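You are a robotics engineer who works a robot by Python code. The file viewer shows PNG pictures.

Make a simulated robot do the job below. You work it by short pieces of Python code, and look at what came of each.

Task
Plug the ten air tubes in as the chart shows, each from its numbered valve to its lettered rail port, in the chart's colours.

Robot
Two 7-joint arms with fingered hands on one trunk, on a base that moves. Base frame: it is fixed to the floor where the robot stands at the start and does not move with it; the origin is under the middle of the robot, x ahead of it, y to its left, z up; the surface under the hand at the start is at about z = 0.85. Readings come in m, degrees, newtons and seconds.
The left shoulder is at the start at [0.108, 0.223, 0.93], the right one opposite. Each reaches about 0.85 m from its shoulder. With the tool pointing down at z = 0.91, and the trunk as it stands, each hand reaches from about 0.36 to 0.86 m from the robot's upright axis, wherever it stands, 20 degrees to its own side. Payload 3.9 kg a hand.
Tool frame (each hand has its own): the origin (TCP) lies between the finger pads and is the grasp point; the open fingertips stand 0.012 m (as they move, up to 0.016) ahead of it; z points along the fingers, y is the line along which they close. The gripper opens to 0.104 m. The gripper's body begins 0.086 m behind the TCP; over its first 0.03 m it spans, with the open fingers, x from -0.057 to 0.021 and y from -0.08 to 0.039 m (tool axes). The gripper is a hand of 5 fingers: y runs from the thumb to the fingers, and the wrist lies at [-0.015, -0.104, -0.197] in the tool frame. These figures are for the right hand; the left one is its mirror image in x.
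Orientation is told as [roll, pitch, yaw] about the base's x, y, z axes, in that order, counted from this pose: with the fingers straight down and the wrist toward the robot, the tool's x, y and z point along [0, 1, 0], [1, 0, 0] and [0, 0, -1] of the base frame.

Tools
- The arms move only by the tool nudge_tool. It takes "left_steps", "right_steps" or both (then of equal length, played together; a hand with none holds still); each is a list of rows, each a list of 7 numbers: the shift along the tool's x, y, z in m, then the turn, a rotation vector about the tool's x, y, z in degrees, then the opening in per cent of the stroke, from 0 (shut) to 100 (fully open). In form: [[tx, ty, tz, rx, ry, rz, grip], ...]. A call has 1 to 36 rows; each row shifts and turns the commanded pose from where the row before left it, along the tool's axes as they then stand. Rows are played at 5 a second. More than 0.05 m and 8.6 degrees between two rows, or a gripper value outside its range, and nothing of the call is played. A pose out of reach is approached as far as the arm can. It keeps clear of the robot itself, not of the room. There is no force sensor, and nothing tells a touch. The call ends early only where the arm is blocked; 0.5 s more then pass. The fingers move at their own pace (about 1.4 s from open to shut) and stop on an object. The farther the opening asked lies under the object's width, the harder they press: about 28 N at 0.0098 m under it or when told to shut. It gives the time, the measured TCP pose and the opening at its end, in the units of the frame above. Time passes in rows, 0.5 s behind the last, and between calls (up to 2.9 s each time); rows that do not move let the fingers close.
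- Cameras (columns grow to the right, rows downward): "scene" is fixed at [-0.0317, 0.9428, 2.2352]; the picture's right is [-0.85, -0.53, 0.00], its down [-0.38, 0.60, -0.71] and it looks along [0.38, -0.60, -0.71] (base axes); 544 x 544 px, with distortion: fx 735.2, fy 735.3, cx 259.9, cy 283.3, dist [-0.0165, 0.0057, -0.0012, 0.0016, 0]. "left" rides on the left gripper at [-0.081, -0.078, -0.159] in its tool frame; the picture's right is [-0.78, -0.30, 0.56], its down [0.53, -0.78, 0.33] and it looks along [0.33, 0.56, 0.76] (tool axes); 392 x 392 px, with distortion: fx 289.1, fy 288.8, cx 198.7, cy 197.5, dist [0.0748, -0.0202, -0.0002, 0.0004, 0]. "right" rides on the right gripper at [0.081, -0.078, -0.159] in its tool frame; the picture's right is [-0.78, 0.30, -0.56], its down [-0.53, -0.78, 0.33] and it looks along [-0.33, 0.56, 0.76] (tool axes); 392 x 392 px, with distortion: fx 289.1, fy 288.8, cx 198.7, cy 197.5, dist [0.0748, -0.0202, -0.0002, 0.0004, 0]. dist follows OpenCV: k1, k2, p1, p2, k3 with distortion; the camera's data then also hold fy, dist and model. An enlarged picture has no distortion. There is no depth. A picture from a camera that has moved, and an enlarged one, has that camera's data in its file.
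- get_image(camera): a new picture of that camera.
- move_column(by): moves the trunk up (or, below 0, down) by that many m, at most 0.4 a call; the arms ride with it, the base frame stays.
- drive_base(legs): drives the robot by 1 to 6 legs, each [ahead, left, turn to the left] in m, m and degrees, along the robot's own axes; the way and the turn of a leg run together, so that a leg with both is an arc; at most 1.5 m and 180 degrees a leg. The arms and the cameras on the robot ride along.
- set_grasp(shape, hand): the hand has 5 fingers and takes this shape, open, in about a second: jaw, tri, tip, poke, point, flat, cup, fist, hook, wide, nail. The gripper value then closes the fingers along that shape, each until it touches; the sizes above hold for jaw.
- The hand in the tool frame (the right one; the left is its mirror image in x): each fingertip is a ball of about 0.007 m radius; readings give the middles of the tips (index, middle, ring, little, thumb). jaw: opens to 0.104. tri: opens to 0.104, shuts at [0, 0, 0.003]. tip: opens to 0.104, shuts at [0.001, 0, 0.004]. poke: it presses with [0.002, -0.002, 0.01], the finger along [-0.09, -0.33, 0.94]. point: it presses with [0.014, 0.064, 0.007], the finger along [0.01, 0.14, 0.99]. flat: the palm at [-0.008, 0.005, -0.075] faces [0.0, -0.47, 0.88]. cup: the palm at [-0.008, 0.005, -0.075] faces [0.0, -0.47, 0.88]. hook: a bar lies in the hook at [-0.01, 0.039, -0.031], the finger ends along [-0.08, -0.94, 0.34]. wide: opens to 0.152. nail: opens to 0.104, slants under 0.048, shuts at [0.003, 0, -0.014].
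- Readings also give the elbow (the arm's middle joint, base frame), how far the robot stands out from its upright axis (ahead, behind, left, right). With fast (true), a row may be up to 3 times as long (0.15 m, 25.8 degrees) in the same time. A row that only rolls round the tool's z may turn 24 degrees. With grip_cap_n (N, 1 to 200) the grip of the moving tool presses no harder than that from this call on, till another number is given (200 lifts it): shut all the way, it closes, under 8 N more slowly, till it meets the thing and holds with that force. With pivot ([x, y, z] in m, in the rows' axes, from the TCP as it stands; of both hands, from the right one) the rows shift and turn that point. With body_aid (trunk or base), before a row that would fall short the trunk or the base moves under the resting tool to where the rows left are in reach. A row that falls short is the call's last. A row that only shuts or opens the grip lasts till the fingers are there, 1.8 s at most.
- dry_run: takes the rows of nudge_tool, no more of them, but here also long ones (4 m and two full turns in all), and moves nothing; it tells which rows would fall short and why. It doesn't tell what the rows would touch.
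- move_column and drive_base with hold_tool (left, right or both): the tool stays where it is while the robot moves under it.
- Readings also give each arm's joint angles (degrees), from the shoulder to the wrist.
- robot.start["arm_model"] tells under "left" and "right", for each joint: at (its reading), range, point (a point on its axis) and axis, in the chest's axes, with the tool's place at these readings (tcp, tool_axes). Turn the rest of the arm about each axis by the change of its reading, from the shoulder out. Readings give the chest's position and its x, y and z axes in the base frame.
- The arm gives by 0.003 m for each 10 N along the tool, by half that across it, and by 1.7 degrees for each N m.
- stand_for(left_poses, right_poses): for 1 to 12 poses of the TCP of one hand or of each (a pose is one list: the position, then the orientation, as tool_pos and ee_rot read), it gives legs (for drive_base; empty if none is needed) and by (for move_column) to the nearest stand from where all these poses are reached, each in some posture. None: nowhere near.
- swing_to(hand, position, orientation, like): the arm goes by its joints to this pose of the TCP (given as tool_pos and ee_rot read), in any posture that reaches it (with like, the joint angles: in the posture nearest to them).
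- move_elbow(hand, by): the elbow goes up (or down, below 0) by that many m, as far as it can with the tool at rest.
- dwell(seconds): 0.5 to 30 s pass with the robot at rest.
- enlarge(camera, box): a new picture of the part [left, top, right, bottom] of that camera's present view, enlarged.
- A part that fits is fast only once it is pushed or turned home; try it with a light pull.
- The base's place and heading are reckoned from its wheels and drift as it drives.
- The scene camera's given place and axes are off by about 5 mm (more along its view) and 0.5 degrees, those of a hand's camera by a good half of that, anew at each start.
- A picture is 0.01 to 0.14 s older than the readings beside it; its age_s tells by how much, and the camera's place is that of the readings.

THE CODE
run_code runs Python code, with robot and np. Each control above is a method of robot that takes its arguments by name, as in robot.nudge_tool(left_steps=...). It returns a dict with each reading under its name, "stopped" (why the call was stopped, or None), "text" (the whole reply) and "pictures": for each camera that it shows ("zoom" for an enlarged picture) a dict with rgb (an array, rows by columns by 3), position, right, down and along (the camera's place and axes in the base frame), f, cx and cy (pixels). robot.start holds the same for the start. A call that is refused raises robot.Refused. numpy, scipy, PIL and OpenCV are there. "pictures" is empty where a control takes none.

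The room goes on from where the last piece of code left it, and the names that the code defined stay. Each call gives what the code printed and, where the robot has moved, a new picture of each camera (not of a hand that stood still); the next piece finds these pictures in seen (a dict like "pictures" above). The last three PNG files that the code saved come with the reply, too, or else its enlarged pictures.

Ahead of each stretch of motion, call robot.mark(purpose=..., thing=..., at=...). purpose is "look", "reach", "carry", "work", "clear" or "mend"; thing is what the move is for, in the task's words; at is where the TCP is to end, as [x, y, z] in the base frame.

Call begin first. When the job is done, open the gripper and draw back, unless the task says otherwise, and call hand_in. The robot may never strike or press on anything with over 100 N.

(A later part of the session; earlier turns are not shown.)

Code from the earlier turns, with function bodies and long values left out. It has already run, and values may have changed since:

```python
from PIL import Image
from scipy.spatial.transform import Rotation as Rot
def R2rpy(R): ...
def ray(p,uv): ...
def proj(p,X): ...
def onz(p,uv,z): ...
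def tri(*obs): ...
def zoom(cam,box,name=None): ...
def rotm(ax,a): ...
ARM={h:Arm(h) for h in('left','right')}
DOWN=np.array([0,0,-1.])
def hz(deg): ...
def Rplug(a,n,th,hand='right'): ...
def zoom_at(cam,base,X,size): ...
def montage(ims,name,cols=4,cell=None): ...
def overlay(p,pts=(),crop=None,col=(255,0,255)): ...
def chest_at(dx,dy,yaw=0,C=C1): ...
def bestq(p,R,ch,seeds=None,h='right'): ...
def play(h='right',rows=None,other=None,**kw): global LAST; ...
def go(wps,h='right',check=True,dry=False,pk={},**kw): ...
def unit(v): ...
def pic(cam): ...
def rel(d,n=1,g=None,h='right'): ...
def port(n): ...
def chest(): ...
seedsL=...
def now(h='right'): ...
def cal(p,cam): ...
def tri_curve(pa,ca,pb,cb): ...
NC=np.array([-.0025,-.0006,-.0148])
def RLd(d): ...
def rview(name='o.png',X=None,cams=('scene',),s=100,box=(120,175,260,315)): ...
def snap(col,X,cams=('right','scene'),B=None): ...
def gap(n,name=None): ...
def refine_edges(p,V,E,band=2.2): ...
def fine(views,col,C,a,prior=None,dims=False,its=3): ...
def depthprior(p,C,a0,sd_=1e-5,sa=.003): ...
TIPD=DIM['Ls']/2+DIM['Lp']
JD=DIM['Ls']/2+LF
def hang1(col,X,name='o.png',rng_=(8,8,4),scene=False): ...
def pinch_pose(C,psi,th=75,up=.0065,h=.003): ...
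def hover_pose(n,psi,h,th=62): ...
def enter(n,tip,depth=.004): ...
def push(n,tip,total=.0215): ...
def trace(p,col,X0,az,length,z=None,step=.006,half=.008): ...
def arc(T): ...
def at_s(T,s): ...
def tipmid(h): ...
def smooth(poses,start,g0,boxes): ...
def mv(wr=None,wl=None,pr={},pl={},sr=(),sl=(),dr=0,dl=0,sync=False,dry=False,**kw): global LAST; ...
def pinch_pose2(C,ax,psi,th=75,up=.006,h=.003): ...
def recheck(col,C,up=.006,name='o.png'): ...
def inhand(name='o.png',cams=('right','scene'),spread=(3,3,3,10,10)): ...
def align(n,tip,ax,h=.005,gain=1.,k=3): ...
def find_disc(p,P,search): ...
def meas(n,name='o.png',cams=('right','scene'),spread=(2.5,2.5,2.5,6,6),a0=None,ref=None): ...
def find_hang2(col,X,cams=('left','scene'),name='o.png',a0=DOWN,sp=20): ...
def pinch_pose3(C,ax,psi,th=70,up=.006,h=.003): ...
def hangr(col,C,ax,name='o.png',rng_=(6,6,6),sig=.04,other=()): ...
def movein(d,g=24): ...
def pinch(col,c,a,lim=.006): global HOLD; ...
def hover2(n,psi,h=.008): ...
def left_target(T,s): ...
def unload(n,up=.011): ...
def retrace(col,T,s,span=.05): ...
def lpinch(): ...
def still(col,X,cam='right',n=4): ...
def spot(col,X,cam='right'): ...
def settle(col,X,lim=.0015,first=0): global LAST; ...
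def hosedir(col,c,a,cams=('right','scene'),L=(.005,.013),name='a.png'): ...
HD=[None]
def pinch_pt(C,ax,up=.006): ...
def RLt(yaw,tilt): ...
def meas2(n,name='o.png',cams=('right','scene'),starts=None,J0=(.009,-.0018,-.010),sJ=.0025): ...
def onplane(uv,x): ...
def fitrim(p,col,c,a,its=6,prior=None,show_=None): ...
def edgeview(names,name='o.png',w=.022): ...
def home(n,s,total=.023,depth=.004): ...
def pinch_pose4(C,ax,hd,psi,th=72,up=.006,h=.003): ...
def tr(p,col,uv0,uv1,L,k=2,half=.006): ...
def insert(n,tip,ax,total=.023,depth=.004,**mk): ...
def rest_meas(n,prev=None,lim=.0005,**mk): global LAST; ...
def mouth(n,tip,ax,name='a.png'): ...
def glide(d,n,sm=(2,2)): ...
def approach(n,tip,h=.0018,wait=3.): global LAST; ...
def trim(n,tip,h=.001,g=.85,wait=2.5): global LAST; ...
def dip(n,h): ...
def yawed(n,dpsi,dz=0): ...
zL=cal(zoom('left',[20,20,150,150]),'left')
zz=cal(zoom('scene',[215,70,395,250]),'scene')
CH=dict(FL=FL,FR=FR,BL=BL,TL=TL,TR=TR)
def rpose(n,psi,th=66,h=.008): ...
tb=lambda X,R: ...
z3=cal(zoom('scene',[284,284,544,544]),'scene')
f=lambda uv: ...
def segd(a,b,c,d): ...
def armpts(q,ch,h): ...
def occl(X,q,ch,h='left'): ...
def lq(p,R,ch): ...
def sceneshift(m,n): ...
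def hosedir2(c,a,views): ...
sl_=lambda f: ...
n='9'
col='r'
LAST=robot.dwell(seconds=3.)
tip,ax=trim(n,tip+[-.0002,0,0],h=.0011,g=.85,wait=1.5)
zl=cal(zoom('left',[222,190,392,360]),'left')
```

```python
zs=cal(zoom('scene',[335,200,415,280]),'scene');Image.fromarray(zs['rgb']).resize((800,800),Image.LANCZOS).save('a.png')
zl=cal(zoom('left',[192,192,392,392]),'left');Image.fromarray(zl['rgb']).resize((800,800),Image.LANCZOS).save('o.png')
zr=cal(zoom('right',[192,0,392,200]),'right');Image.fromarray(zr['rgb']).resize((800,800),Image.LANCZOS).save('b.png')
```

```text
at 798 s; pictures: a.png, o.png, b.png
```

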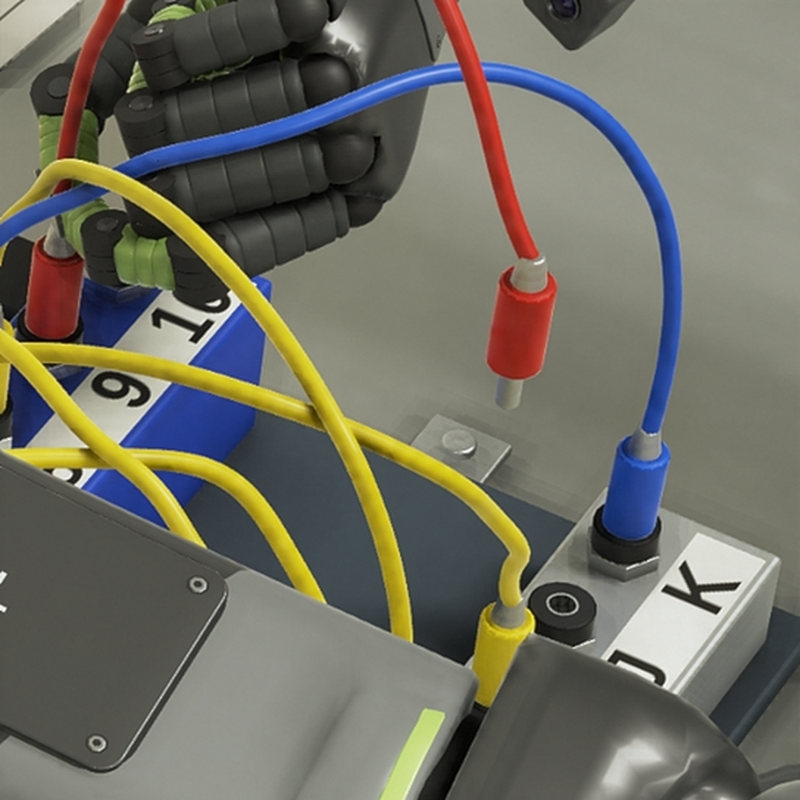

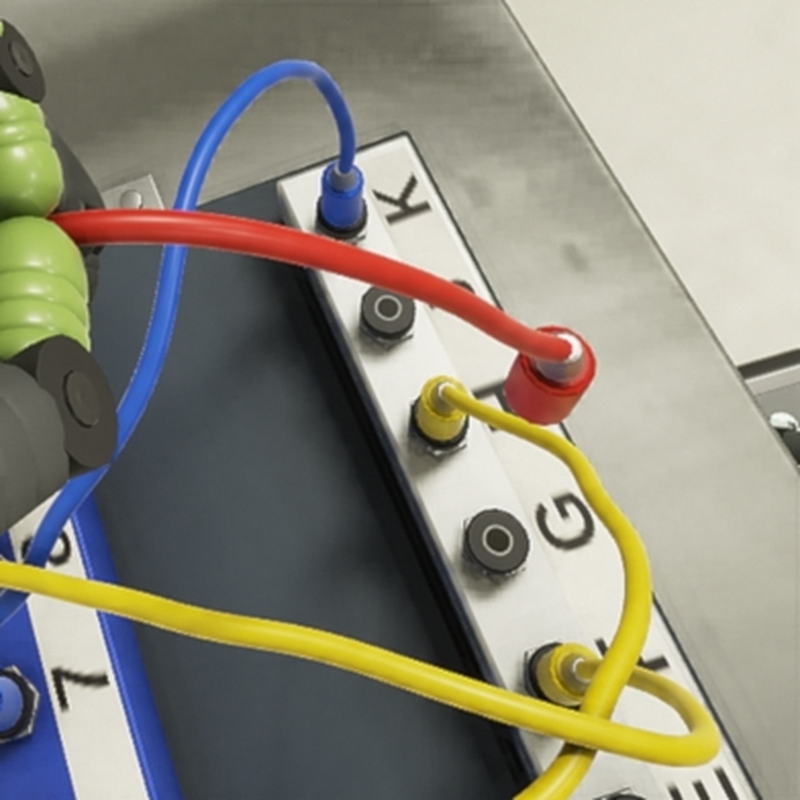

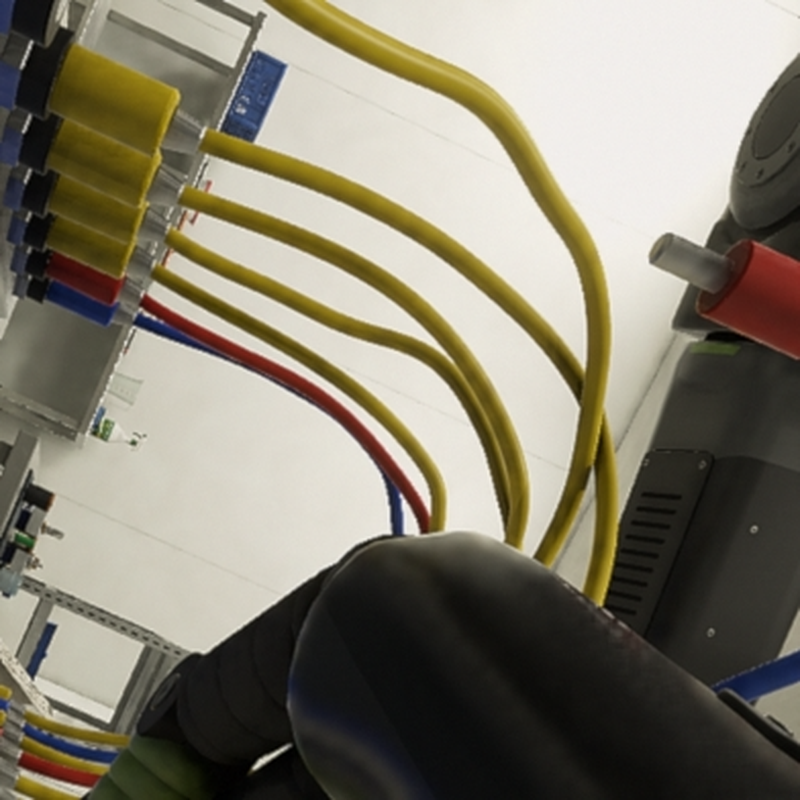

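```python
kl=zl['rgb'].shape[0]/800;kr=zr['rgb'].shape[0]/800;ks=544/800
print('arch5');A5=tri_curve(zl,np.array([(450,395),(500,420),(555,445),(595,495),(630,545),(638,595),(620,660),(595,715),(555,780)])*kl,zr,np.array([(270,0),(350,35),(420,70),(480,100),(520,150),(560,210),(592,270),(598,350),(592,420),(570,500),(540,560)])*kr)
print('arch8');A8=tri_curve(zl,np.array([(600,668),(660,690),(705,735),(650,745),(570,722),(450,682),(330,645),(200,620)])*kl,zr,np.array([(205,142),(300,170),(400,220),(480,285),(550,355),(595,430),(608,510),(598,600)])*kr)
X0=tri((zs,np.array([522,325])*ks),(zl,np.array([550,378])*kl));print(X0)
c,a=find_hang2('r',X0[0],cams=('left','scene'),a0=DOWN,sp=8,name='a.png')
hd=hosedir2(c,a,{'left':(-70,-25),'scene':(-45,-120)});print(hd,np.degrees(np.arccos(hd@a)))
```

```text
arch5
[ 0.4483 -0.3597  1.0078] 0.02
[ 0.4388 -0.352   0.9992] 0.01
[ 0.4263 -0.3448  0.9813] 0.38
[ 0.4278 -0.3299  1.0001] 0.0
[ 0.4302 -0.3173  1.016 ] 0.01
[ 0.437  -0.3081  1.0292] 0.02
[ 0.4484 -0.2992  1.0403] 0.06
[ 0.4583 -0.2929  1.0469] 0.08
[ 0.4707 -0.2864  1.0526] 0.14
arch8
[ 0.4361 -0.2983  0.9515] 0.0
[ 0.4329 -0.2909  0.9855] 0.16
[ 0.4294 -0.2807  0.9871] 0.3
[ 0.4318 -0.2797  0.9403] 0.01
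[ 0.464  -0.2934  1.0536] 0.0
[ 0.4806 -0.3052  1.0576] 0.05
[ 0.4961 -0.3174  1.0572] 1.98
[ 0.5078 -0.3304  1.0518] 11.88
(array([ 0.4354, -0.3484,  1.0479]), [0.0003, 0.0003])
plug [ 0.436  -0.3486  1.0486] [ 0.0312  0.0074 -0.9995] [(105, 0), (93, 22)] 1.03
[-0.5296  0.1109 -0.841 ] 34.42831257454168
at 798 s; pictures: a.png
```

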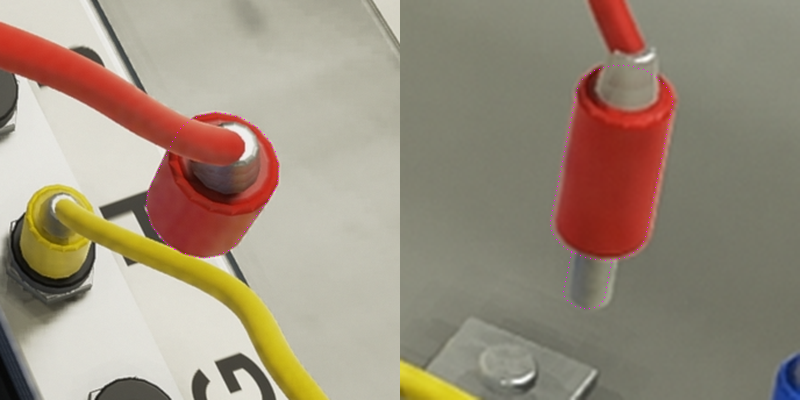

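```python
hd=unit([-.55,.11,-.83]);pp,Rp,n_=pinch_pose4(c,a,hd,12,th=75);print(pp,R2rpy(Rp),n_)
t,R=now()
robot.mark(purpose='reach',thing='rail-end plug of the red tube',at=[float(x) for x in pp])
wr=[(t-R[:,2]*.012+[0,0,.002],R,20,.3),(t-R[:,2]*.06+[.003,-.003,-.002],R,22),([.52,-.51,.985],Rplug(DOWN,hz(44),71),24),([.45,-.565,1.0],Rplug(DOWN,hz(36),67),24),([.378,-.525,1.035],Rplug(DOWN,hz(25),58),24),([.372,-.42,1.075],Rplug(DOWN,hz(17),49),24),(pp-n_*.03,Rp,24)]
r=mv(wr,pr=dict(vmax=.03))
if r:
    c1,a1=find_hang2('r',c,cams=('left','scene'),a0=DOWN,sp=8,name='a.png');c2,a2,d2=hangr(col,c1,a1,rng_=(3,3,3),sig=.06,other=('left',))
```

```text
[ 0.4477 -0.3445  1.0708] [-44.0552 -14.971  102.    ] [ 0.8113  0.3083 -0.4968]
21 rows
t 803.6 stop None | [0.422, -0.3545, 1.086] [-44.1, -14.5, 102.2] open 0.0241 q [75.0, 51.8, -73.4, 125.4, -65.7, 38.0, 99.8] elb [0.0987, -0.7156, 1.1621] chest [0.0879, -0.1847, 1.2169]
plug [ 0.4347 -0.3504  1.0484] [ 0.0187  0.006  -0.9998] [(104, 0), (92, 32)] 0.68
plug [ 0.435  -0.3496  1.0489] [-0.013 -0.021 -1.   ] | in tool [-5.6 -1.5 18.3] theta 45.1 ay -0.27 corr [ 25.    9.3 -14.8] [(107, 56), (111, 0)] 0.64
at 805 s; pictures: scene, right, a.png, o.png
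```

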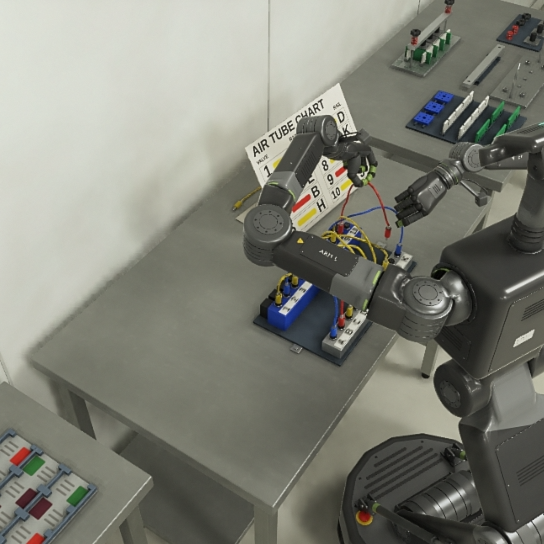

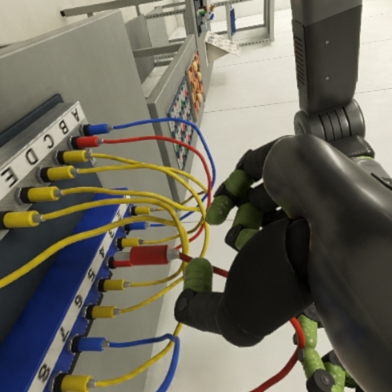

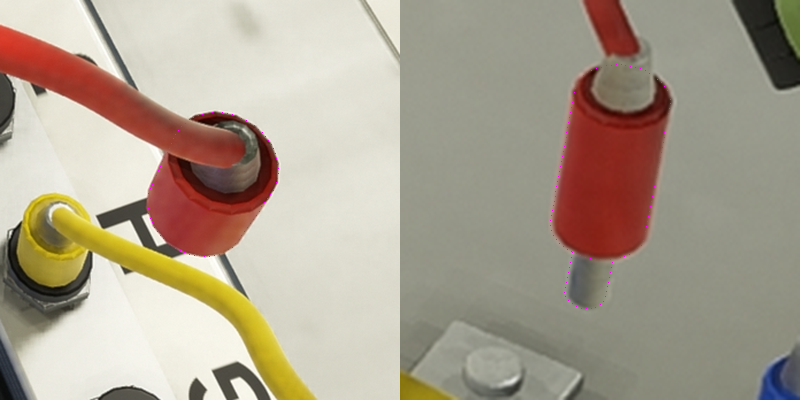

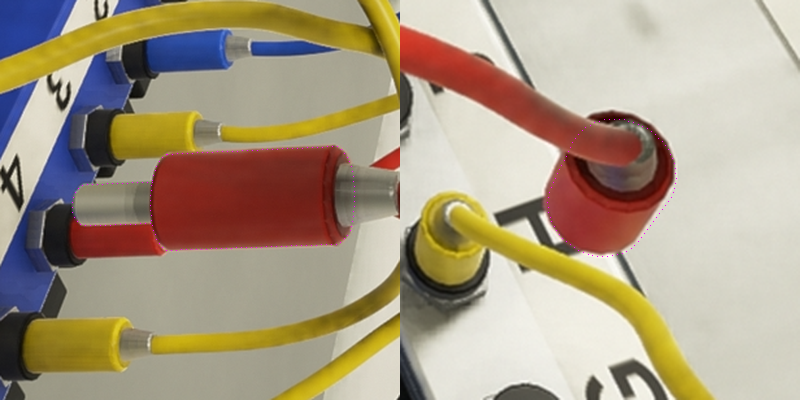

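```python
c=(c1+c2)/2;a=DOWN.copy();pp,Rp,n_=pinch_pose4(c,a,hd,12,th=75)
r=go([(pp,Rp,24,.4)],pk=dict(vmax=.03))
c1,a1,d1=hangr(col,c,a,rng_=(3,3,3),sig=.06,other=('scene',));print('plug moved',((c1-c)*1e3).round(1));Image.open('o.png').save('b.png')
if np.linalg.norm(d1)<.004:
    play('right',rel(d1*.8,1,18)+rel([0,0,0],1,0),grip_cap_n=15);t,R=now();at=unit(R.T@a1)
    HOLD=dict(c=np.array([.0086,-.0015,-.0089])+at*JD,a=at,col=col);print(LAST['right_fingertips'][0],LAST['right_fingertips'][4]);inhand(cams=('right','scene'),spread=(3,3,3,8,8));HD[0]=None
rview('a.png')
```

```text
t 806.4 stop None | [0.4447, -0.3465, 1.0686] [-44.4, -15.2, 102.2] open 0.0241 q [73.2, 47.5, -74.5, 120.7, -66.7, 37.1, 97.5] elb [0.1214, -0.7068, 1.1499] chest [0.0881, -0.1847, 1.2169]
plug [ 0.4341 -0.3487  1.0494] [-0.005 -0.004 -1.   ] | in tool [  1.4   0.  -12. ] theta 44.7 ay -0.27 corr [0.1 1.1 2. ] [(104, 54), (65, 21)] 0.39
plug moved [-0.8  1.3  0.7]
t 808.5 stop None | [0.446, -0.345, 1.0707] [-44.4, -15.2, 102.2] open 0.0 q [73.5, 47.4, -74.5, 120.9, -66.8, 37.0, 98.0] elb [0.1232, -0.7064, 1.1523] chest [0.0881, -0.1847, 1.2169]
[0.0044, 0.0054, -0.0117] [0.0015, -0.0085, -0.0138]
lean [0.8 0.8] a_tool [ 0.663 -0.251  0.705] theta 43.2 J [ 9.2 -2.5 -8.5] [(104, 51), (86, 27)] 0.49
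at 811 s; pictures: scene, right, b.png, o.png, a.png
```

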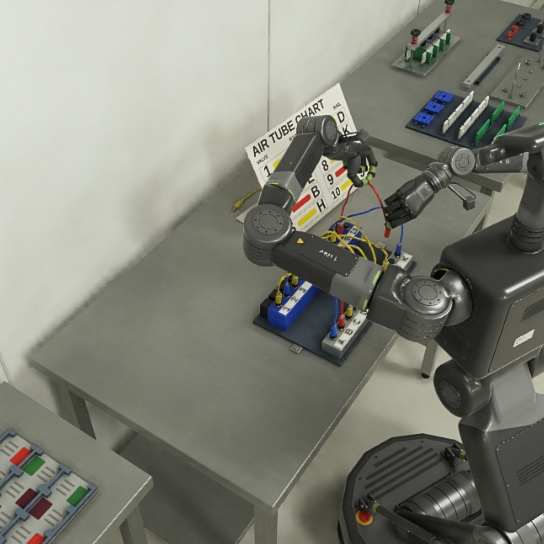

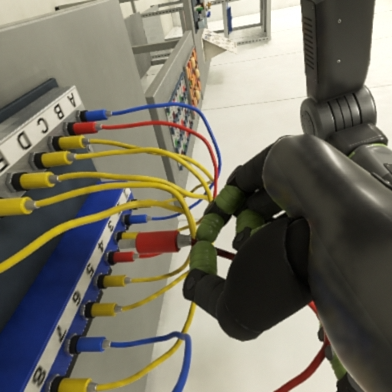

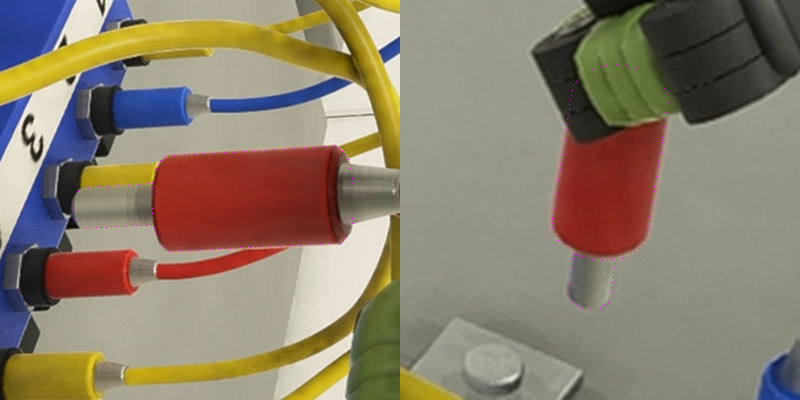

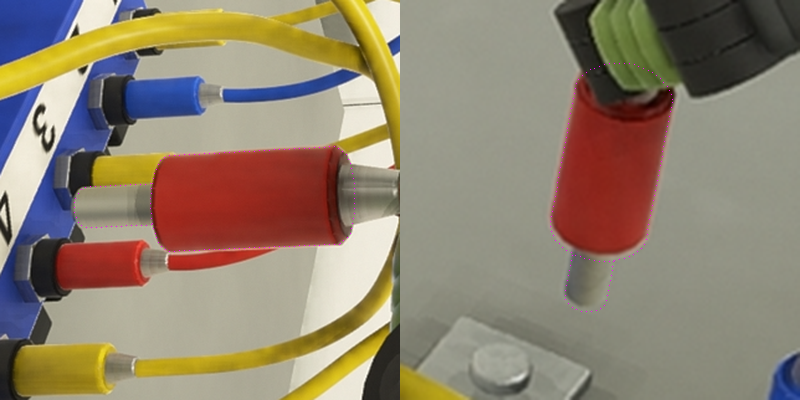

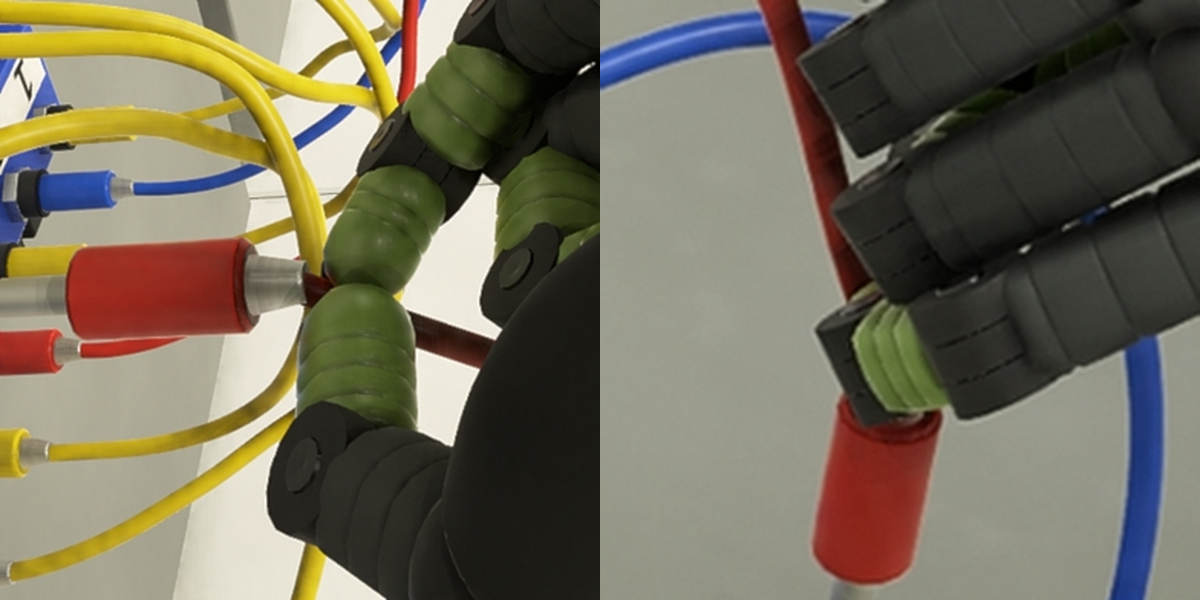

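```python
k=544/1080;f=lambda uv:(np.array(uv)+.5)*k-.5
FL,FR,TL,TR,BL=[CH[x] for x in('FL','FR','TL','TR','BL')];e_=unit(FR-FL);b_=np.array([-e_[1],e_[0],0.]);print(b_)
S0_=onz(zz,f((250,815)),.853);o,d=ray(zz,f((277,712)));S1=o+d*((S0_-o)@e_)/(d@e_);print('support',S0_,S1,(S0_-FL)@e_,(S0_-FL)@b_,(S1-FL)@b_,'top',(TL-FL)@b_)
# where the support's back face meets the board
u=unit(S1-S0_);w=unit(TL-FL);A=np.array([[u@b_,-w@b_],[u[2],-w[2]]]);s=np.linalg.solve(A,[(FL-S0_)@b_,0]);S2=S0_+u*s[0];print('meets',S2)
G=[FL+(FR-FL)*i+(TL-FL)*j for i in np.linspace(0,.7,60) for j in np.linspace(0,1,60)]
F0=FL+e_*((S0_-FL)@e_)
G+=[S0_+(S2-S0_)*j+e_*i for i in np.linspace(0,.2,40) for j in np.linspace(0,1,45)]+[F0+(S0_-F0)*i+(S2-F0)*j for i in np.linspace(0,1,35) for j in np.linspace(0,1,35) if i+j<=1]
from scipy.spatial import cKDTree
KT=cKDTree(np.array(G))
HM=np.array([[-.005,.04,-.05,.011],[-.004,.025,-.025,.01],[.045,.025,-.06,.012],[.025,.035,-.05,.012],[-.01,.025,-.095,.015],[.02,.025,-.095,.015],[.045,.02,-.095,.015],[-.002,-.04,-.025,.011],[0,-.05,-.07,.018],[.015,-.02,-.125,.04],[.015,-.06,-.16,.042],[.015,-.104,-.197,.05],[-.086,-.087,-.17,.028],[-.05,-.09,-.17,.018]])
def clear(p,R,el=None,sh=None):
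    P=p+HM[:,:3]@R.T;r=HM[:,3]
    if el is not None:
        P=np.r_[P,P[11]+np.outer(np.linspace(.1,1,10),el-P[11])];r=np.r_[r,np.linspace(.045,.06,10)]
    dc=KT.query(P)[0]-r;dw=1.03-P[:,0]-r;dt=(P[:,2]-r-.85)[2:]
    return dc.min(),int(dc.argmin()),dw.min(),dt.min()
res=[]
for b in[(.19,-.24,-45),(.18,-.28,-60),(.2,-.3,-50),(.17,-.22,-60)]:
    ch=chest_at(*b)
    for nm,X in(('sleeve',[.9323,-.433]),('s12',[.932,-.468]),('s40',[.929,-.495])):
        for yaw in(-30,-45,-55,-125,-135,-145):
            for tl_ in((15,25) if yaw>-90 else (0,-12,-22)):
                R=RLt(yaw,tl_);p=np.r_[X,.8572]-R@NC;c0=clear(p,R)
                if c0[0]<.015 or c0[2]<.01:continue
                r=bestq(p,R,ch,seedsL+[[75,60,-90,50,132,-73,-95]],'left')
                if r:res.append((b,nm,yaw,tl_,round(r[0]),np.round(clear(p,R,r[2]),3),r[1].round(),r[2].round(2)))
for r in res:print(*r)
```

```text
[ 0.9914 -0.1312  0.    ]
support [ 0.8851 -0.4623  0.853 ] [ 0.8679 -0.46    0.9252] 0.07940546574819272 0.17824861885909685 0.16097082851458333 top 0.14873585974223583
meets [ 0.833  -0.4554  1.0727]
at 811 s; pictures: none, as the robot has not moved
```

```python
cand=[]
for nm,X in(('pin',[.9325,-.412]),('sleeve',[.9323,-.433]),('s12',[.932,-.468]),('s40',[.929,-.495])):
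    for yaw in(-30,-45,-55,-90,-125,-135,-145):
        for tl_ in((15,25) if yaw>-80 else (0,-12,-22)):
            R=RLt(yaw,tl_);p=np.r_[X,.8572]-R@NC;c0=clear(p,R);wr_=p+R@HM[11,:3]
            print(nm,yaw,tl_,np.round(c0,3),wr_.round(3))
print(RLt(-90,20).round(2))
```

```text
pin -30 15 [-0.008 12.     0.031  0.006] [ 0.875 -0.305  1.029]
pin -30 25 [-0.    12.     0.026  0.005] [ 0.889 -0.28   1.015]
pin -45 15 [-0.006 12.     0.021  0.006] [ 0.905 -0.294  1.029]
pin -45 25 [ 0.013 12.     0.014  0.005] [ 0.925 -0.273  1.015]
pin -55 15 [ 0.001 12.     0.016  0.006] [ 0.926 -0.291  1.029]
pin -55 25 [ 0.027 12.     0.008  0.005] [ 0.949 -0.274  1.015]
pin -90 0 [ 0.031 12.     0.03   0.006] [ 0.95  -0.309  1.039]
pin -90 -12 [ 0.021 12.     0.048  0.006] [ 0.912 -0.309  1.039]
pin -90 -22 [ 0.017 12.     0.058  0.006] [ 0.88  -0.309  1.033]
pin -125 0 [ 0.024  0.    -0.026  0.006] [ 1.006 -0.337  1.039]
pin -125 -12 [0.022 0.    0.005 0.006] [ 0.975 -0.315  1.039]
pin -125 -22 [0.021 0.    0.031 0.006] [ 0.949 -0.297  1.033]
pin -135 0 [ 0.023  0.    -0.038  0.006] [ 1.018 -0.351  1.039]
pin -135 -12 [ 0.023  0.    -0.011  0.006] [ 0.991 -0.324  1.039]
pin -135 -22 [0.024 0.    0.011 0.006] [ 0.969 -0.302  1.033]
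pin -145 0 [ 0.024  0.    -0.047  0.006] [ 1.027 -0.367  1.039]
pin -145 -12 [ 0.027  0.    -0.025  0.006] [ 1.005 -0.336  1.039]
pin -145 -22 [ 0.028  3.    -0.007  0.006] [ 0.987 -0.31   1.033]
sleeve -30 15 [-0.006 12.     0.032  0.006] [ 0.875 -0.326  1.029]
sleeve -30 25 [ 0.002 12.     0.026  0.005] [ 0.889 -0.301  1.015]
sleeve -45 15 [-0.004 12.     0.021  0.006] [ 0.904 -0.315  1.029]
sleeve -45 25 [ 0.01  12.     0.014  0.005] [ 0.925 -0.294  1.015]
sleeve -55 15 [ 0.    12.     0.016  0.006] [ 0.925 -0.312  1.029]
sleeve -55 25 [ 0.019 12.     0.008  0.005] [ 0.949 -0.295  1.015]
sleeve -90 0 [ 0.016 12.     0.03   0.006] [ 0.95  -0.33   1.039]
sleeve -90 -12 [ 0.003 12.     0.049  0.006] [ 0.912 -0.33   1.039]
sleeve -90 -22 [-0.003 12.     0.059  0.006] [ 0.88  -0.33   1.033]
sleeve -125 0 [ 0.02   0.    -0.026  0.006] [ 1.006 -0.358  1.039]
sleeve -125 -12 [0.013 0.    0.005 0.006] [ 0.975 -0.336  1.039]
sleeve -125 -22 [0.009 0.    0.031 0.006] [ 0.949 -0.318  1.033]
sleeve -135 0 [ 0.014  0.    -0.038  0.006] [ 1.018 -0.372  1.039]
sleeve -135 -12 [ 0.01   0.    -0.011  0.006] [ 0.991 -0.345  1.039]
sleeve -135 -22 [0.008 0.    0.011 0.006] [ 0.969 -0.323  1.033]
sleeve -145 0 [ 0.011  0.    -0.047  0.006] [ 1.027 -0.388  1.039]
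sleeve -145 -12 [ 0.01   0.    -0.025  0.006] [ 1.005 -0.357  1.039]
sleeve -145 -22 [ 0.011  0.    -0.007  0.006] [ 0.987 -0.331  1.033]
s12 -30 15 [-0.024 12.     0.032  0.006] [ 0.874 -0.361  1.029]
s12 -30 25 [-0.003 12.     0.027  0.005] [ 0.889 -0.336  1.015]
s12 -45 15 [-0.007 12.     0.021  0.006] [ 0.904 -0.35   1.029]
s12 -45 25 [ 0.014 12.     0.014  0.005] [ 0.925 -0.329  1.015]
s12 -55 15 [ 0.004 12.     0.017  0.006] [ 0.925 -0.347  1.029]
s12 -55 25 [ 0.021 12.     0.008  0.005] [ 0.949 -0.33   1.015]
s12 -90 0 [ 0.007 12.     0.031  0.006] [ 0.95  -0.365  1.039]
s12 -90 -12 [-0.009 12.     0.049  0.006] [ 0.911 -0.365  1.039]
s12 -90 -22 [-0.017 12.     0.059  0.006] [ 0.88  -0.365  1.033]
s12 -125 0 [ 0.024  0.    -0.026  0.006] [ 1.006 -0.393  1.039]
s12 -125 -12 [0.017 0.    0.006 0.006] [ 0.974 -0.371  1.039]
s12 -125 -22 [0.005 4.    0.031 0.006] [ 0.949 -0.353  1.033]
s12 -135 0 [ 0.018  0.    -0.037  0.006] [ 1.017 -0.407  1.039]
s12 -135 -12 [ 0.012  0.    -0.01   0.006] [ 0.99  -0.38   1.039]
s12 -135 -22 [0.005 4.    0.012 0.006] [ 0.968 -0.358  1.033]
s12 -145 0 [ 0.013  0.    -0.047  0.006] [ 1.027 -0.423  1.039]
s12 -145 -12 [ 0.008  0.    -0.025  0.006] [ 1.005 -0.392  1.039]
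s12 -145 -22 [ 0.004  0.    -0.007  0.006] [ 0.987 -0.366  1.033]
s40 -30 15 [-0.022 12.     0.035  0.006] [ 0.871 -0.388  1.029]
s40 -30 25 [-0.021 12.     0.03   0.005] [ 0.886 -0.363  1.015]
s40 -45 15 [-0.024 12.     0.024  0.006] [ 0.901 -0.377  1.029]
s40 -45 25 [-0.004 12.     0.017  0.005] [ 0.922 -0.356  1.015]
s40 -55 15 [-0.018 12.     0.02   0.006] [ 0.922 -0.374  1.029]
s40 -55 25 [ 0.011 12.     0.011  0.005] [ 0.946 -0.357  1.015]
s40 -90 0 [ 0.007 12.     0.034  0.006] [ 0.946 -0.392  1.039]
s40 -90 -12 [-0.008 12.     0.052  0.006] [ 0.908 -0.392  1.039]
s40 -90 -22 [-0.016 12.     0.062  0.006] [ 0.877 -0.392  1.033]
s40 -125 0 [ 0.024  0.    -0.023  0.006] [ 1.003 -0.42   1.039]
s40 -125 -12 [0.018 0.    0.009 0.006] [ 0.971 -0.398  1.039]
s40 -125 -22 [0.006 4.    0.034 0.006] [ 0.946 -0.38   1.033]
s40 -135 0 [ 0.019  0.    -0.034  0.006] [ 1.014 -0.434  1.039]
s40 -135 -12 [ 0.013  0.    -0.007  0.006] [ 0.987 -0.407  1.039]
s40 -135 -22 [0.006 4.    0.015 0.006] [ 0.965 -0.385  1.033]
s40 -145 0 [ 0.014  0.    -0.044  0.006] [ 1.024 -0.45   1.039]
s40 -145 -12 [ 0.009  0.    -0.022  0.006] [ 1.002 -0.419  1.039]
s40 -145 -22 [ 0.005  0.    -0.004  0.006] [ 0.984 -0.393  1.033]
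[[ 0.94  0.   -0.34]
 [ 0.   -1.   -0.  ]
 [-0.34  0.   -0.94]]
at 811 s; pictures: none, as the robot has not moved
```

```python
def plane(p,u1,u2):
    o,d1=ray(p,u1);o,d2=ray(p,u2);nn=unit(np.cross(d1,d2));return nn,nn@o
k9=zL['rgb'].shape[0]/900
n1,d1=plane(zL,np.array([0,165])*k9,np.array([243,340])*k9);n2,d2=plane(zz,f((320,0)),f((319.5,365)))
print(n1,n2,np.cross(n1,n2));print(np.linalg.solve(np.array([n1,n2,[0,0,1]]),[d1,d2,1.0]))
print('table far edge (left cam)',onz(zL,np.array([243,105])*k9,.85),onz(zL,np.array([250,500])*k9,.85),onz(zL,np.array([258,890])*k9,.85))
for nm,uv in dict(tip=(470,790),sl0=(465,745),fer=(452,652),h1=(455,520),h2=(458,420),h3=(440,365),h4=(400,305),bc=(562,795),sup=(583,527)).items():print(nm,onz(zL,np.array(uv)*k9,.855 if nm!='sl0' else .857).round(4))
z=cal(zoom('scene',[350,70,430,150]),'scene')
zc=cal(zoom_at('scene',cal(pic('scene'),'scene'),cal(pic('right'),'right')['position'],40),'scene');zd=cal(zoom_at('scene',cal(pic('scene'),'scene'),cal(pic('left'),'left')['position'],40),'scene')
ims=[]
for h_,z_ in(('right',zc),('left',zd)):
    t,R=now(h_);m=np.array([-1,1,1]) if h_=='right' else 1;C_=t+R@(HM[12,:3]*m);v_=unit(C_-z_['position']);e1=unit(np.cross(v_,[0,0,1]));e2=np.cross(v_,e1);an=np.linspace(0,6.3,120)
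    ims.append(overlay(z_,[proj(z_,C_+.028*(np.outer(np.cos(an),e1)+np.outer(np.sin(an),e2)))]))
montage(ims,'o.png',2)
```

```text
[0.9072 0.4208 0.0055] [ 0.8493  0.5279 -0.0047] [-0.0049  0.0089  0.1215]
[ 1.0499 -0.7899  1.    ]
table far edge (left cam) [ 1.0134 -0.8829  0.85  ] [ 1.0202 -0.6296  0.85  ] [ 1.0244 -0.4535  0.85  ]
tip [ 0.9359 -0.4093  0.855 ]
sl0 [ 0.9334 -0.4222  0.857 ]
fer [ 0.9358 -0.4627  0.855 ]
h1 [ 0.9284 -0.512   0.855 ]
h2 [ 0.922  -0.5522  0.855 ]
h3 [ 0.9257 -0.5849  0.855 ]
h4 [ 0.9385 -0.634   0.855 ]
bc [ 0.9072 -0.3812  0.855 ]
sup [ 0.8859 -0.4619  0.855 ]
at 811 s; pictures: o.png
```

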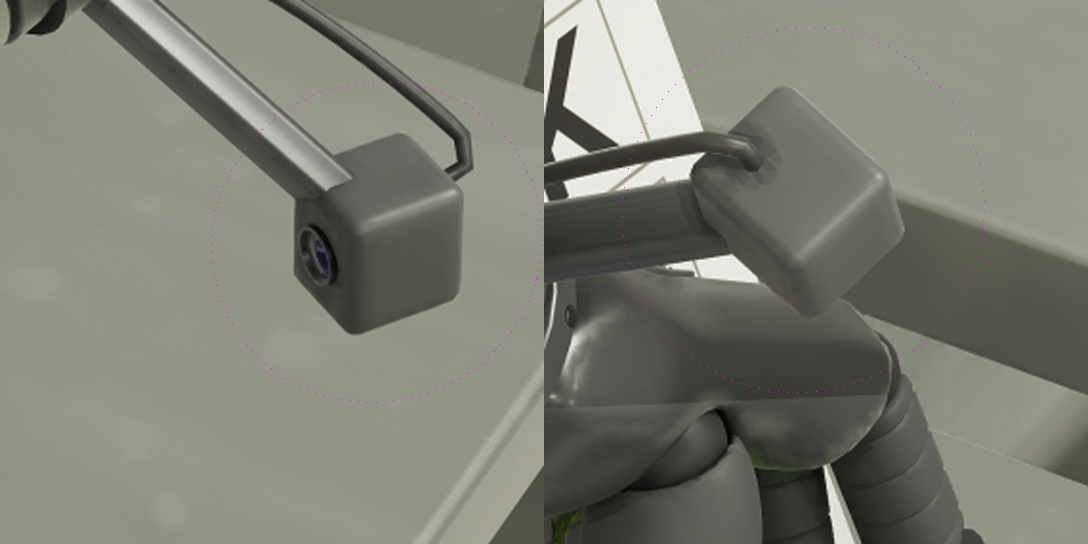

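```python
HM[12,3]=.021;HM[13,3]=.012
X6=np.array([.933,-.480,.8572])
for yaw,tl_ in((-42,25),(-46,22),(-46,25),(-50,20)):
    R6=RLt(yaw,tl_);p6=X6-R6@NC;print(yaw,tl_,np.round(clear(p6,R6),3),[round(clear(p6+[0,dy,.02],R6)[0],3) for dy in(0,.03,.06,.09,.12,.2)])
R6=RLt(-46,23);p6=X6-R6@NC
for b in[(.16,-.25,-45),(.18,-.25,-45),(.19,-.24,-45),(.16,-.28,-55),(.18,-.28,-55),(.17,-.3,-50),(.18,-.33,-50),(.15,-.3,-60),(.19,-.3,-45)]:
    ch=chest_at(*b);r=bestq(p6,R6,ch,seedsL+[[75,60,-90,50,132,-73,-95],[70,45,-85,35,120,-60,-40]],'left')
    sh=ARM['left'].fk(np.zeros(7),ch)[2][1]
    print(b,sh.round(3),round(np.linalg.norm(p6+R6@HM[11,:3]-sh),3),r and (round(r[0]),r[1].round(),r[2].round(2),np.round(clear(p6,R6,r[2]),3)))
for P_,R_ in(([.74,-.05,.98],RLt(-65,23)),([.76,0.,.98],RLt(-50,23)),([.78,.05,.97],RLt(-30,23)),([.82,-.03,.97],RLt(-30,23))):
    r=bestq(np.array(P_),R_,chest(),[LAST['left_joint angles']],'left');print(P_,r and (r[1].round(),r[2].round(2),occl(port('G'),r[1],chest())))
```

```text
-42 25 [ 0.012 12.     0.015  0.005] [np.float64(0.011), np.float64(0.007), np.float64(0.006), np.float64(0.024), np.float64(0.05), np.float64(0.127)]
-46 22 [ 0.009 12.     0.014  0.005] [np.float64(0.009), np.float64(0.006), np.float64(0.003), np.float64(0.021), np.float64(0.048), np.float64(0.125)]
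-46 25 [ 0.018 12.     0.012  0.005] [np.float64(0.013), np.float64(0.01), np.float64(0.01), np.float64(0.03), np.float64(0.056), np.float64(0.133)]
-50 20 [ 0.01  12.     0.014  0.006] [np.float64(0.008), np.float64(0.005), np.float64(0.003), np.float64(0.022), np.float64(0.049), np.float64(0.126)]
(0.16, -0.25, -45) [ 0.327 -0.101  1.218] 0.675 None
(0.18, -0.25, -45) [ 0.347 -0.101  1.218] 0.657 None
(0.19, -0.24, -45) [ 0.357 -0.091  1.218] 0.652 None
(0.16, -0.28, -55) [ 0.351 -0.162  1.218] 0.634 None
(0.18, -0.28, -55) [ 0.371 -0.162  1.218] 0.616 (31, array([ 61.,  50., -69.,  33., 119., -43., -23.]), array([ 0.68, -0.19,  1.11]), array([ 0.012, 12.   ,  0.014,  0.005]))
(0.17, -0.3, -50) [ 0.35  -0.166  1.218] 0.634 None
(0.18, -0.33, -50) [ 0.36  -0.196  1.218] 0.617 (31, array([ 66.,  49., -84.,  33., 133., -43., -30.]), array([ 0.67, -0.21,  1.12]), array([ 0.012, 12.   ,  0.014,  0.005]))
(0.15, -0.3, -60) [ 0.35  -0.2    1.218] 0.625 (23, array([ 54.,  52., -48.,  25., 110., -50., -31.]), array([ 0.66, -0.23,  1.1 ]), array([ 0.012, 12.   ,  0.014,  0.005]))
(0.19, -0.3, -45) [ 0.357 -0.151  1.218] 0.631 (11, array([ 68.,  31., -69.,  13., 118., -49., -33.]), array([ 0.66, -0.24,  1.11]), array([ 0.012, 12.   ,  0.014,  0.005]))
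[0.74, -0.05, 0.98] (array([ 81.,  64., -86.,  60., 131., -72., -44.]), array([0.49, 0.18, 1.19]), [np.float64(0.009), np.float64(0.212), np.float64(0.356)])
[0.76, 0.0, 0.98] (array([ 81.,  70., -88.,  61., 131., -64., -37.]), array([0.47, 0.21, 1.2 ]), [np.float64(0.014), np.float64(0.214), np.float64(0.393)])
[0.78, 0.05, 0.97] (array([ 82.,  77., -93.,  66., 129., -51., -23.]), array([0.44, 0.24, 1.2 ]), [np.float64(0.019), np.float64(0.213), np.float64(0.415)])
[0.82, -0.03, 0.97] (array([ 82.,  65., -90.,  59., 124., -49., -16.]), array([0.49, 0.19, 1.19]), [np.float64(0.01), np.float64(0.212), np.float64(0.417)])
at 811 s; pictures: none, as the robot has not moved
```

```python
X6=np.array([.9345,-.474,.8572]);R6=RLt(-50,26);p6=X6-R6@NC
print(np.round(clear(p6,R6),3),[round(clear(p6+[.005,dy,.025],R6)[0],3) for dy in(0,.03,.06,.09,.12,.2)],p6+R6@HM[11,:3])
for b in[(.18,-.30,-55),(.19,-.30,-55),(.18,-.33,-55),(.18,-.31,-60),(.19,-.33,-50),(.18,-.35,-52)]:
    ch=chest_at(*b);r=bestq(p6,R6,ch,[[61,50,-69,33,119,-43,-23],[70,45,-85,35,130,-50,-40]],'left')
    sh=ARM['left'].fk(np.zeros(7),ch)[2][1]
    print(b,sh.round(3),round(np.linalg.norm(p6+R6@HM[11,:3]-sh),3),r and (round(r[0]),r[1].round(),r[2].round(2),np.round(clear(p6,R6,r[2]),3)))
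z4=cal(zoom('scene',[400,320,544,464]),'scene');Image.fromarray((255*(z4['rgb']/255.)**.6).astype(np.uint8)).resize((900,900),Image.LANCZOS).save('o.png')
for P_,R_ in(([.70,.225,.96],RLt(-20,26)),([.72,.19,.96],RLt(-22,26))):
    r=bestq(np.array(P_),R_,chest(),[LAST['left_joint angles'],[82,77,-93,66,129,-51,-23]],'left');print(P_,r and (r[1].round(),r[2].round(2),occl(port('G'),r[1],chest())))
```

```text
[0.026 7.    0.008 0.005] [np.float64(0.021), np.float64(0.017), np.float64(0.024), np.float64(0.045), np.float64(0.072), np.float64(0.148)] [ 0.9413 -0.3333  1.0133]
(0.18, -0.3, -55) [ 0.371 -0.182  1.218] 0.625 (23, array([ 64.,  49., -80.,  25., 139., -49., -37.]), array([ 0.68, -0.22,  1.12]), array([0.026, 7.   , 0.008, 0.005]))
(0.19, -0.3, -55) [ 0.381 -0.182  1.218] 0.616 (31, array([ 58.,  52., -65.,  33., 124., -48., -31.]), array([ 0.69, -0.19,  1.11]), array([0.026, 7.   , 0.008, 0.005]))
(0.18, -0.33, -55) [ 0.371 -0.212  1.218] 0.618 (29, array([ 56.,  54., -63.,  31., 126., -51., -35.]), array([ 0.68, -0.21,  1.11]), array([0.026, 7.   , 0.008, 0.005]))
(0.18, -0.31, -60) [ 0.38  -0.21   1.218] 0.61 (35, array([ 51.,  61., -62.,  38., 129., -47., -32.]), array([ 0.69, -0.19,  1.11]), array([0.026, 7.   , 0.008, 0.005]))
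(0.19, -0.33, -50) [ 0.37  -0.196  1.218] 0.622 (25, array([ 61.,  46., -66.,  27., 123., -52., -35.]), array([ 0.68, -0.21,  1.11]), array([0.026, 7.   , 0.008, 0.005]))
(0.18, -0.35, -52) [ 0.364 -0.223  1.218] 0.622 (25, array([ 59.,  50., -64.,  27., 125., -53., -37.]), array([ 0.67, -0.23,  1.11]), array([0.026, 7.   , 0.008, 0.005]))
[0.7, 0.225, 0.96] (array([  91.,   97., -108.,   65.,  143.,  -56.,  -38.]), array([0.35, 0.3 , 1.21]), [np.float64(0.035), np.float64(0.211), np.float64(0.437)])
[0.72, 0.19, 0.96] (array([  87.,   93., -104.,   65.,  142.,  -54.,  -36.]), array([0.37, 0.29, 1.21]), [np.float64(0.032), np.float64(0.21), np.float64(0.434)])
at 811 s; pictures: o.png
```

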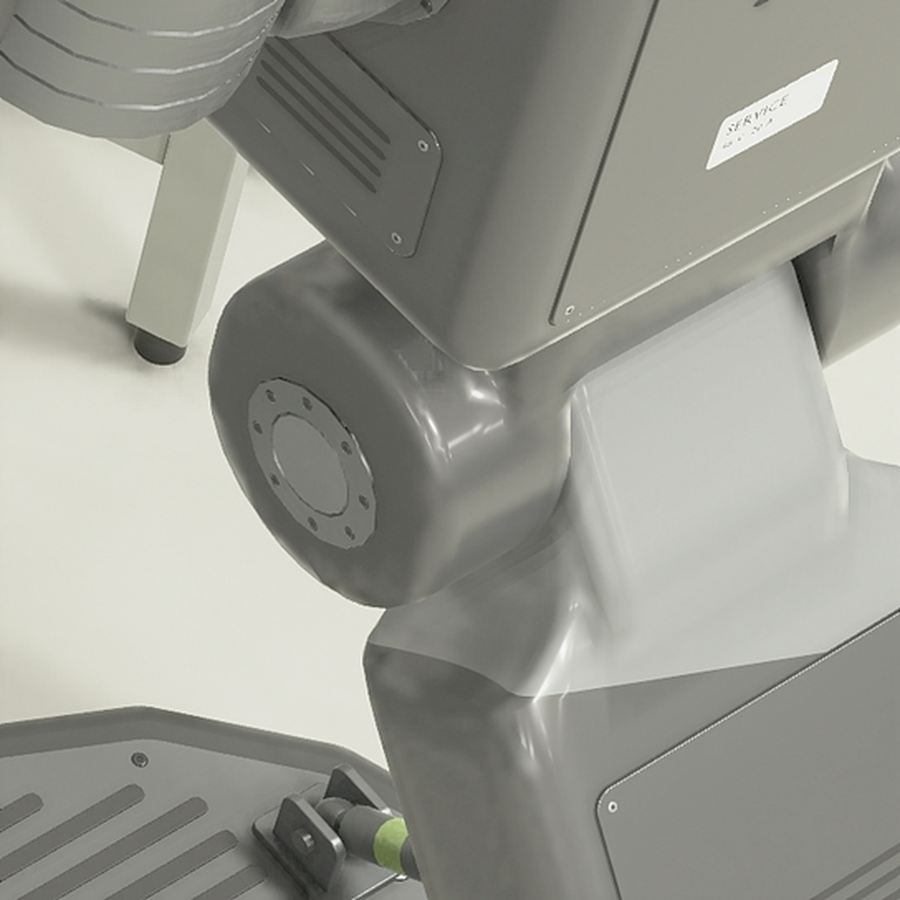

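```python
def torob(p,b,dz):
    q=dict(p);M=rotm([0,0,1],-np.radians(b[2]));q['position']=M@(p['position']-[b[0],b[1],dz])
    for k_ in('right','down','along'):q[k_]=M@p[k_]
    return q
k=544/900;qa=torob(z3,(.1005,-.0823,-18.1),.007);qb=torob(z4,(.1108,-.1909,-26.7),0)
Hc=tri((qa,np.array([545,528])*k),(qb,np.array([311,463])*k));print('hip face centre',Hc)
for yy in(Hc[0][1],.15):
    for uv in((311,463),(209,375),(250,500),(385,607),(235,292)):
        o,d=ray(qb,np.array(uv)*k);print(round(yy,3),uv,(o+d*(yy-o[1])/d[1]).round(3))
print('chest corner screw',tri((qa,np.array([705,447])*k),(qb,np.array([569,311])*k)))
```

```text
hip face centre (array([-0.0322,  0.1279,  0.9392]), [0.0018, 0.0018])
0.128 (311, 463) [-0.034  0.128  0.943]
0.128 (209, 375) [0.018 0.128 0.934]
0.128 (250, 500) [-0.014  0.128  0.897]
0.128 (385, 607) [-0.079  0.128  0.913]
0.128 (235, 292) [0.016 0.128 0.983]
0.15 (311, 463) [-0.049  0.15   0.977]
0.15 (209, 375) [0.    0.15  0.969]
0.15 (250, 500) [-0.03   0.15   0.933]
0.15 (385, 607) [-0.094  0.15   0.949]
0.15 (235, 292) [-0.001  0.15   1.016]
chest corner screw (array([-0.1035,  0.1251,  1.1006]), [0.0022, 0.0022])
at 811 s; pictures: none, as the robot has not moved
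```

```python
n='G';psi=18
tl,Rl0=now('left');t,R=now()
Rh=Rplug(DOWN,hz(psi),67);Jt=np.array([.0085,-.002,-.0082]);ph=port(n)+[0,0,.008+TIPD+JD]-Rh@Jt;print(ph)
sl_=lambda f:Rot.from_rotvec(f*Rot.from_matrix(Rh@R.T).as_rotvec()).as_matrix()@R
robot.mark(purpose='carry',thing='red tube plug to rail port G',at=[float(x) for x in ph])
wl=[(tl-Rl0[:,2]*.003,Rl0,22,.08),(tl-Rl0[:,2]*.04+[0,.005,0],Rl0,22),([.60,-.2,1.19],RLt(-75,24),20),([.67,.05,1.09],RLt(-45,26),18),([.698,.245,.95],RLt(-19,26),18)]
wr=[([.415,-.343,1.058],sl_(.35),0),([.402,-.338,1.01],sl_(.85),0),([.412,-.335,.973],Rh,0,.7),(ph,Rh,0,.4)]
r=mv(wr,wl,pr=dict(vmax=.016,wmax=5),pl=dict(vmax=.04),sr=(3,2),dr=6)
LAST=robot.dwell(seconds=1.)
HOLD['a']=now()[1].T@DOWN;HOLD['c']=Jt+HOLD['a']*JD
tip,ax,t,R=meas(n,spread=(4,4,4,12,12));mouth(n,tip,ax)
```

```text
[ 0.4465 -0.3319  0.964 ]
24 rows
t 816.5 stop None | [0.445, -0.3317, 0.9649] [-66.9, 0.2, 107.7] open 0.0 q [58.4, 48.9, -84.0, 123.1, -85.4, 17.1, 70.0] elb [0.0908, -0.6965, 1.0886] chest [0.0898, -0.1812, 1.21]
t 816.5 stop None | [0.6966, 0.2435, 0.9461] [-26.3, 0.3, -19.2] open 0.0187 q [79.4, 97.3, -100.0, 62.5, 148.0, -56.2, -41.8] elb [0.3483, 0.303, 1.2084] chest [0.0898, -0.1812, 1.21]
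tip-port mm [-0.84  0.53  9.27] lean deg [-2.3  1.3] J [ 7.  -3.6 -5.7] ring shift [([-0.0, -1.34], 55), ([-0.03, 0.0], 44)] [(106, 64), (58, 29)] 0.75
at 823 s; pictures: scene, right, left, o.png, a.png
```

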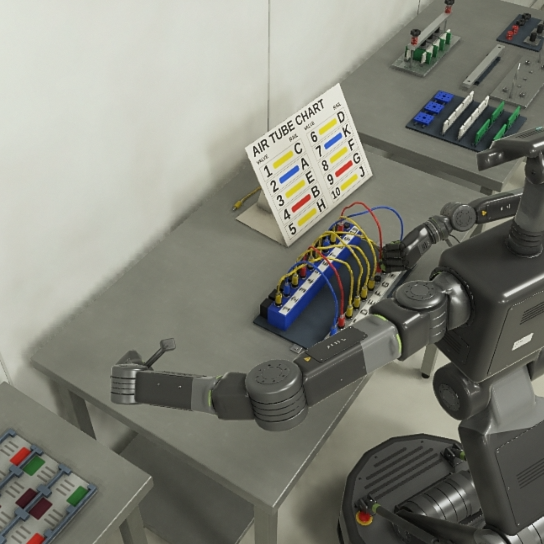

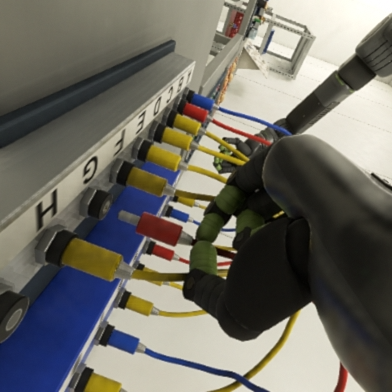

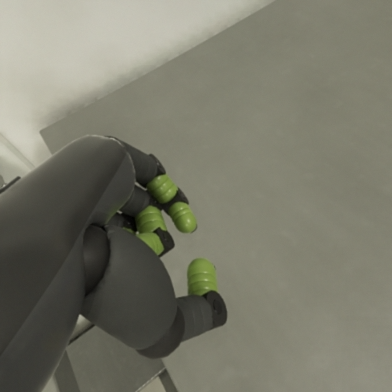

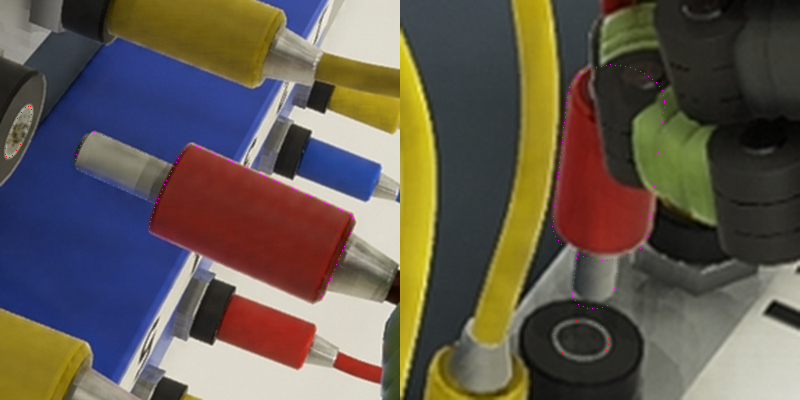

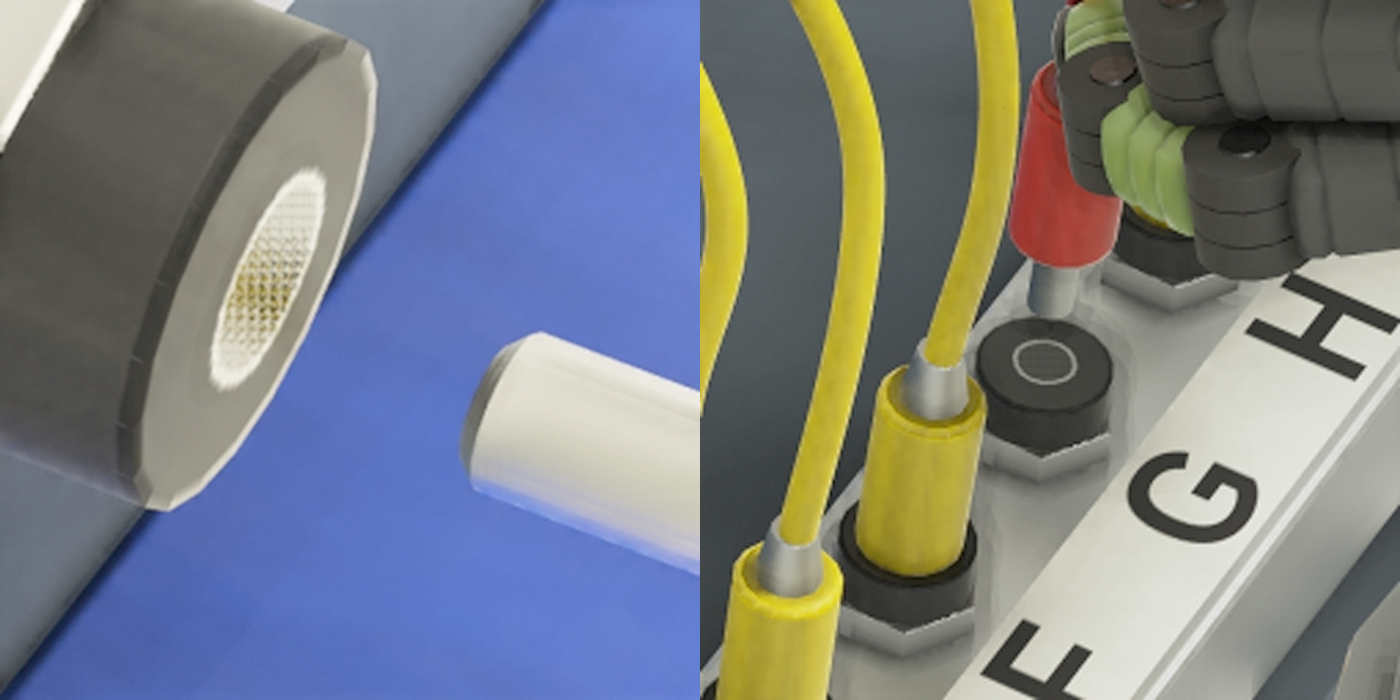

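```python
tip,ax=approach(n,tip+[0,-.0005,0],h=.0018,wait=2.)
```

```text
t 824.1 stop None | [0.4468, -0.3334, 0.9577] [-66.9, 0.2, 107.7] open 0.0 q [57.4, 48.5, -83.8, 122.2, -84.3, 17.1, 67.7] elb [0.0913, -0.6962, 1.0826] chest [0.0899, -0.1812, 1.21]
tip-port mm [ 1.8  -0.93  2.24] lean deg [0.6 0.9] J [ 8.6 -3.  -7.9] ring shift [([0.11, 0.28], 40), ([-0.09, -0.14], 27)] [(105, 62), (57, 27)] 0.64
at 827 s; pictures: scene, right, o.png, a.png
```

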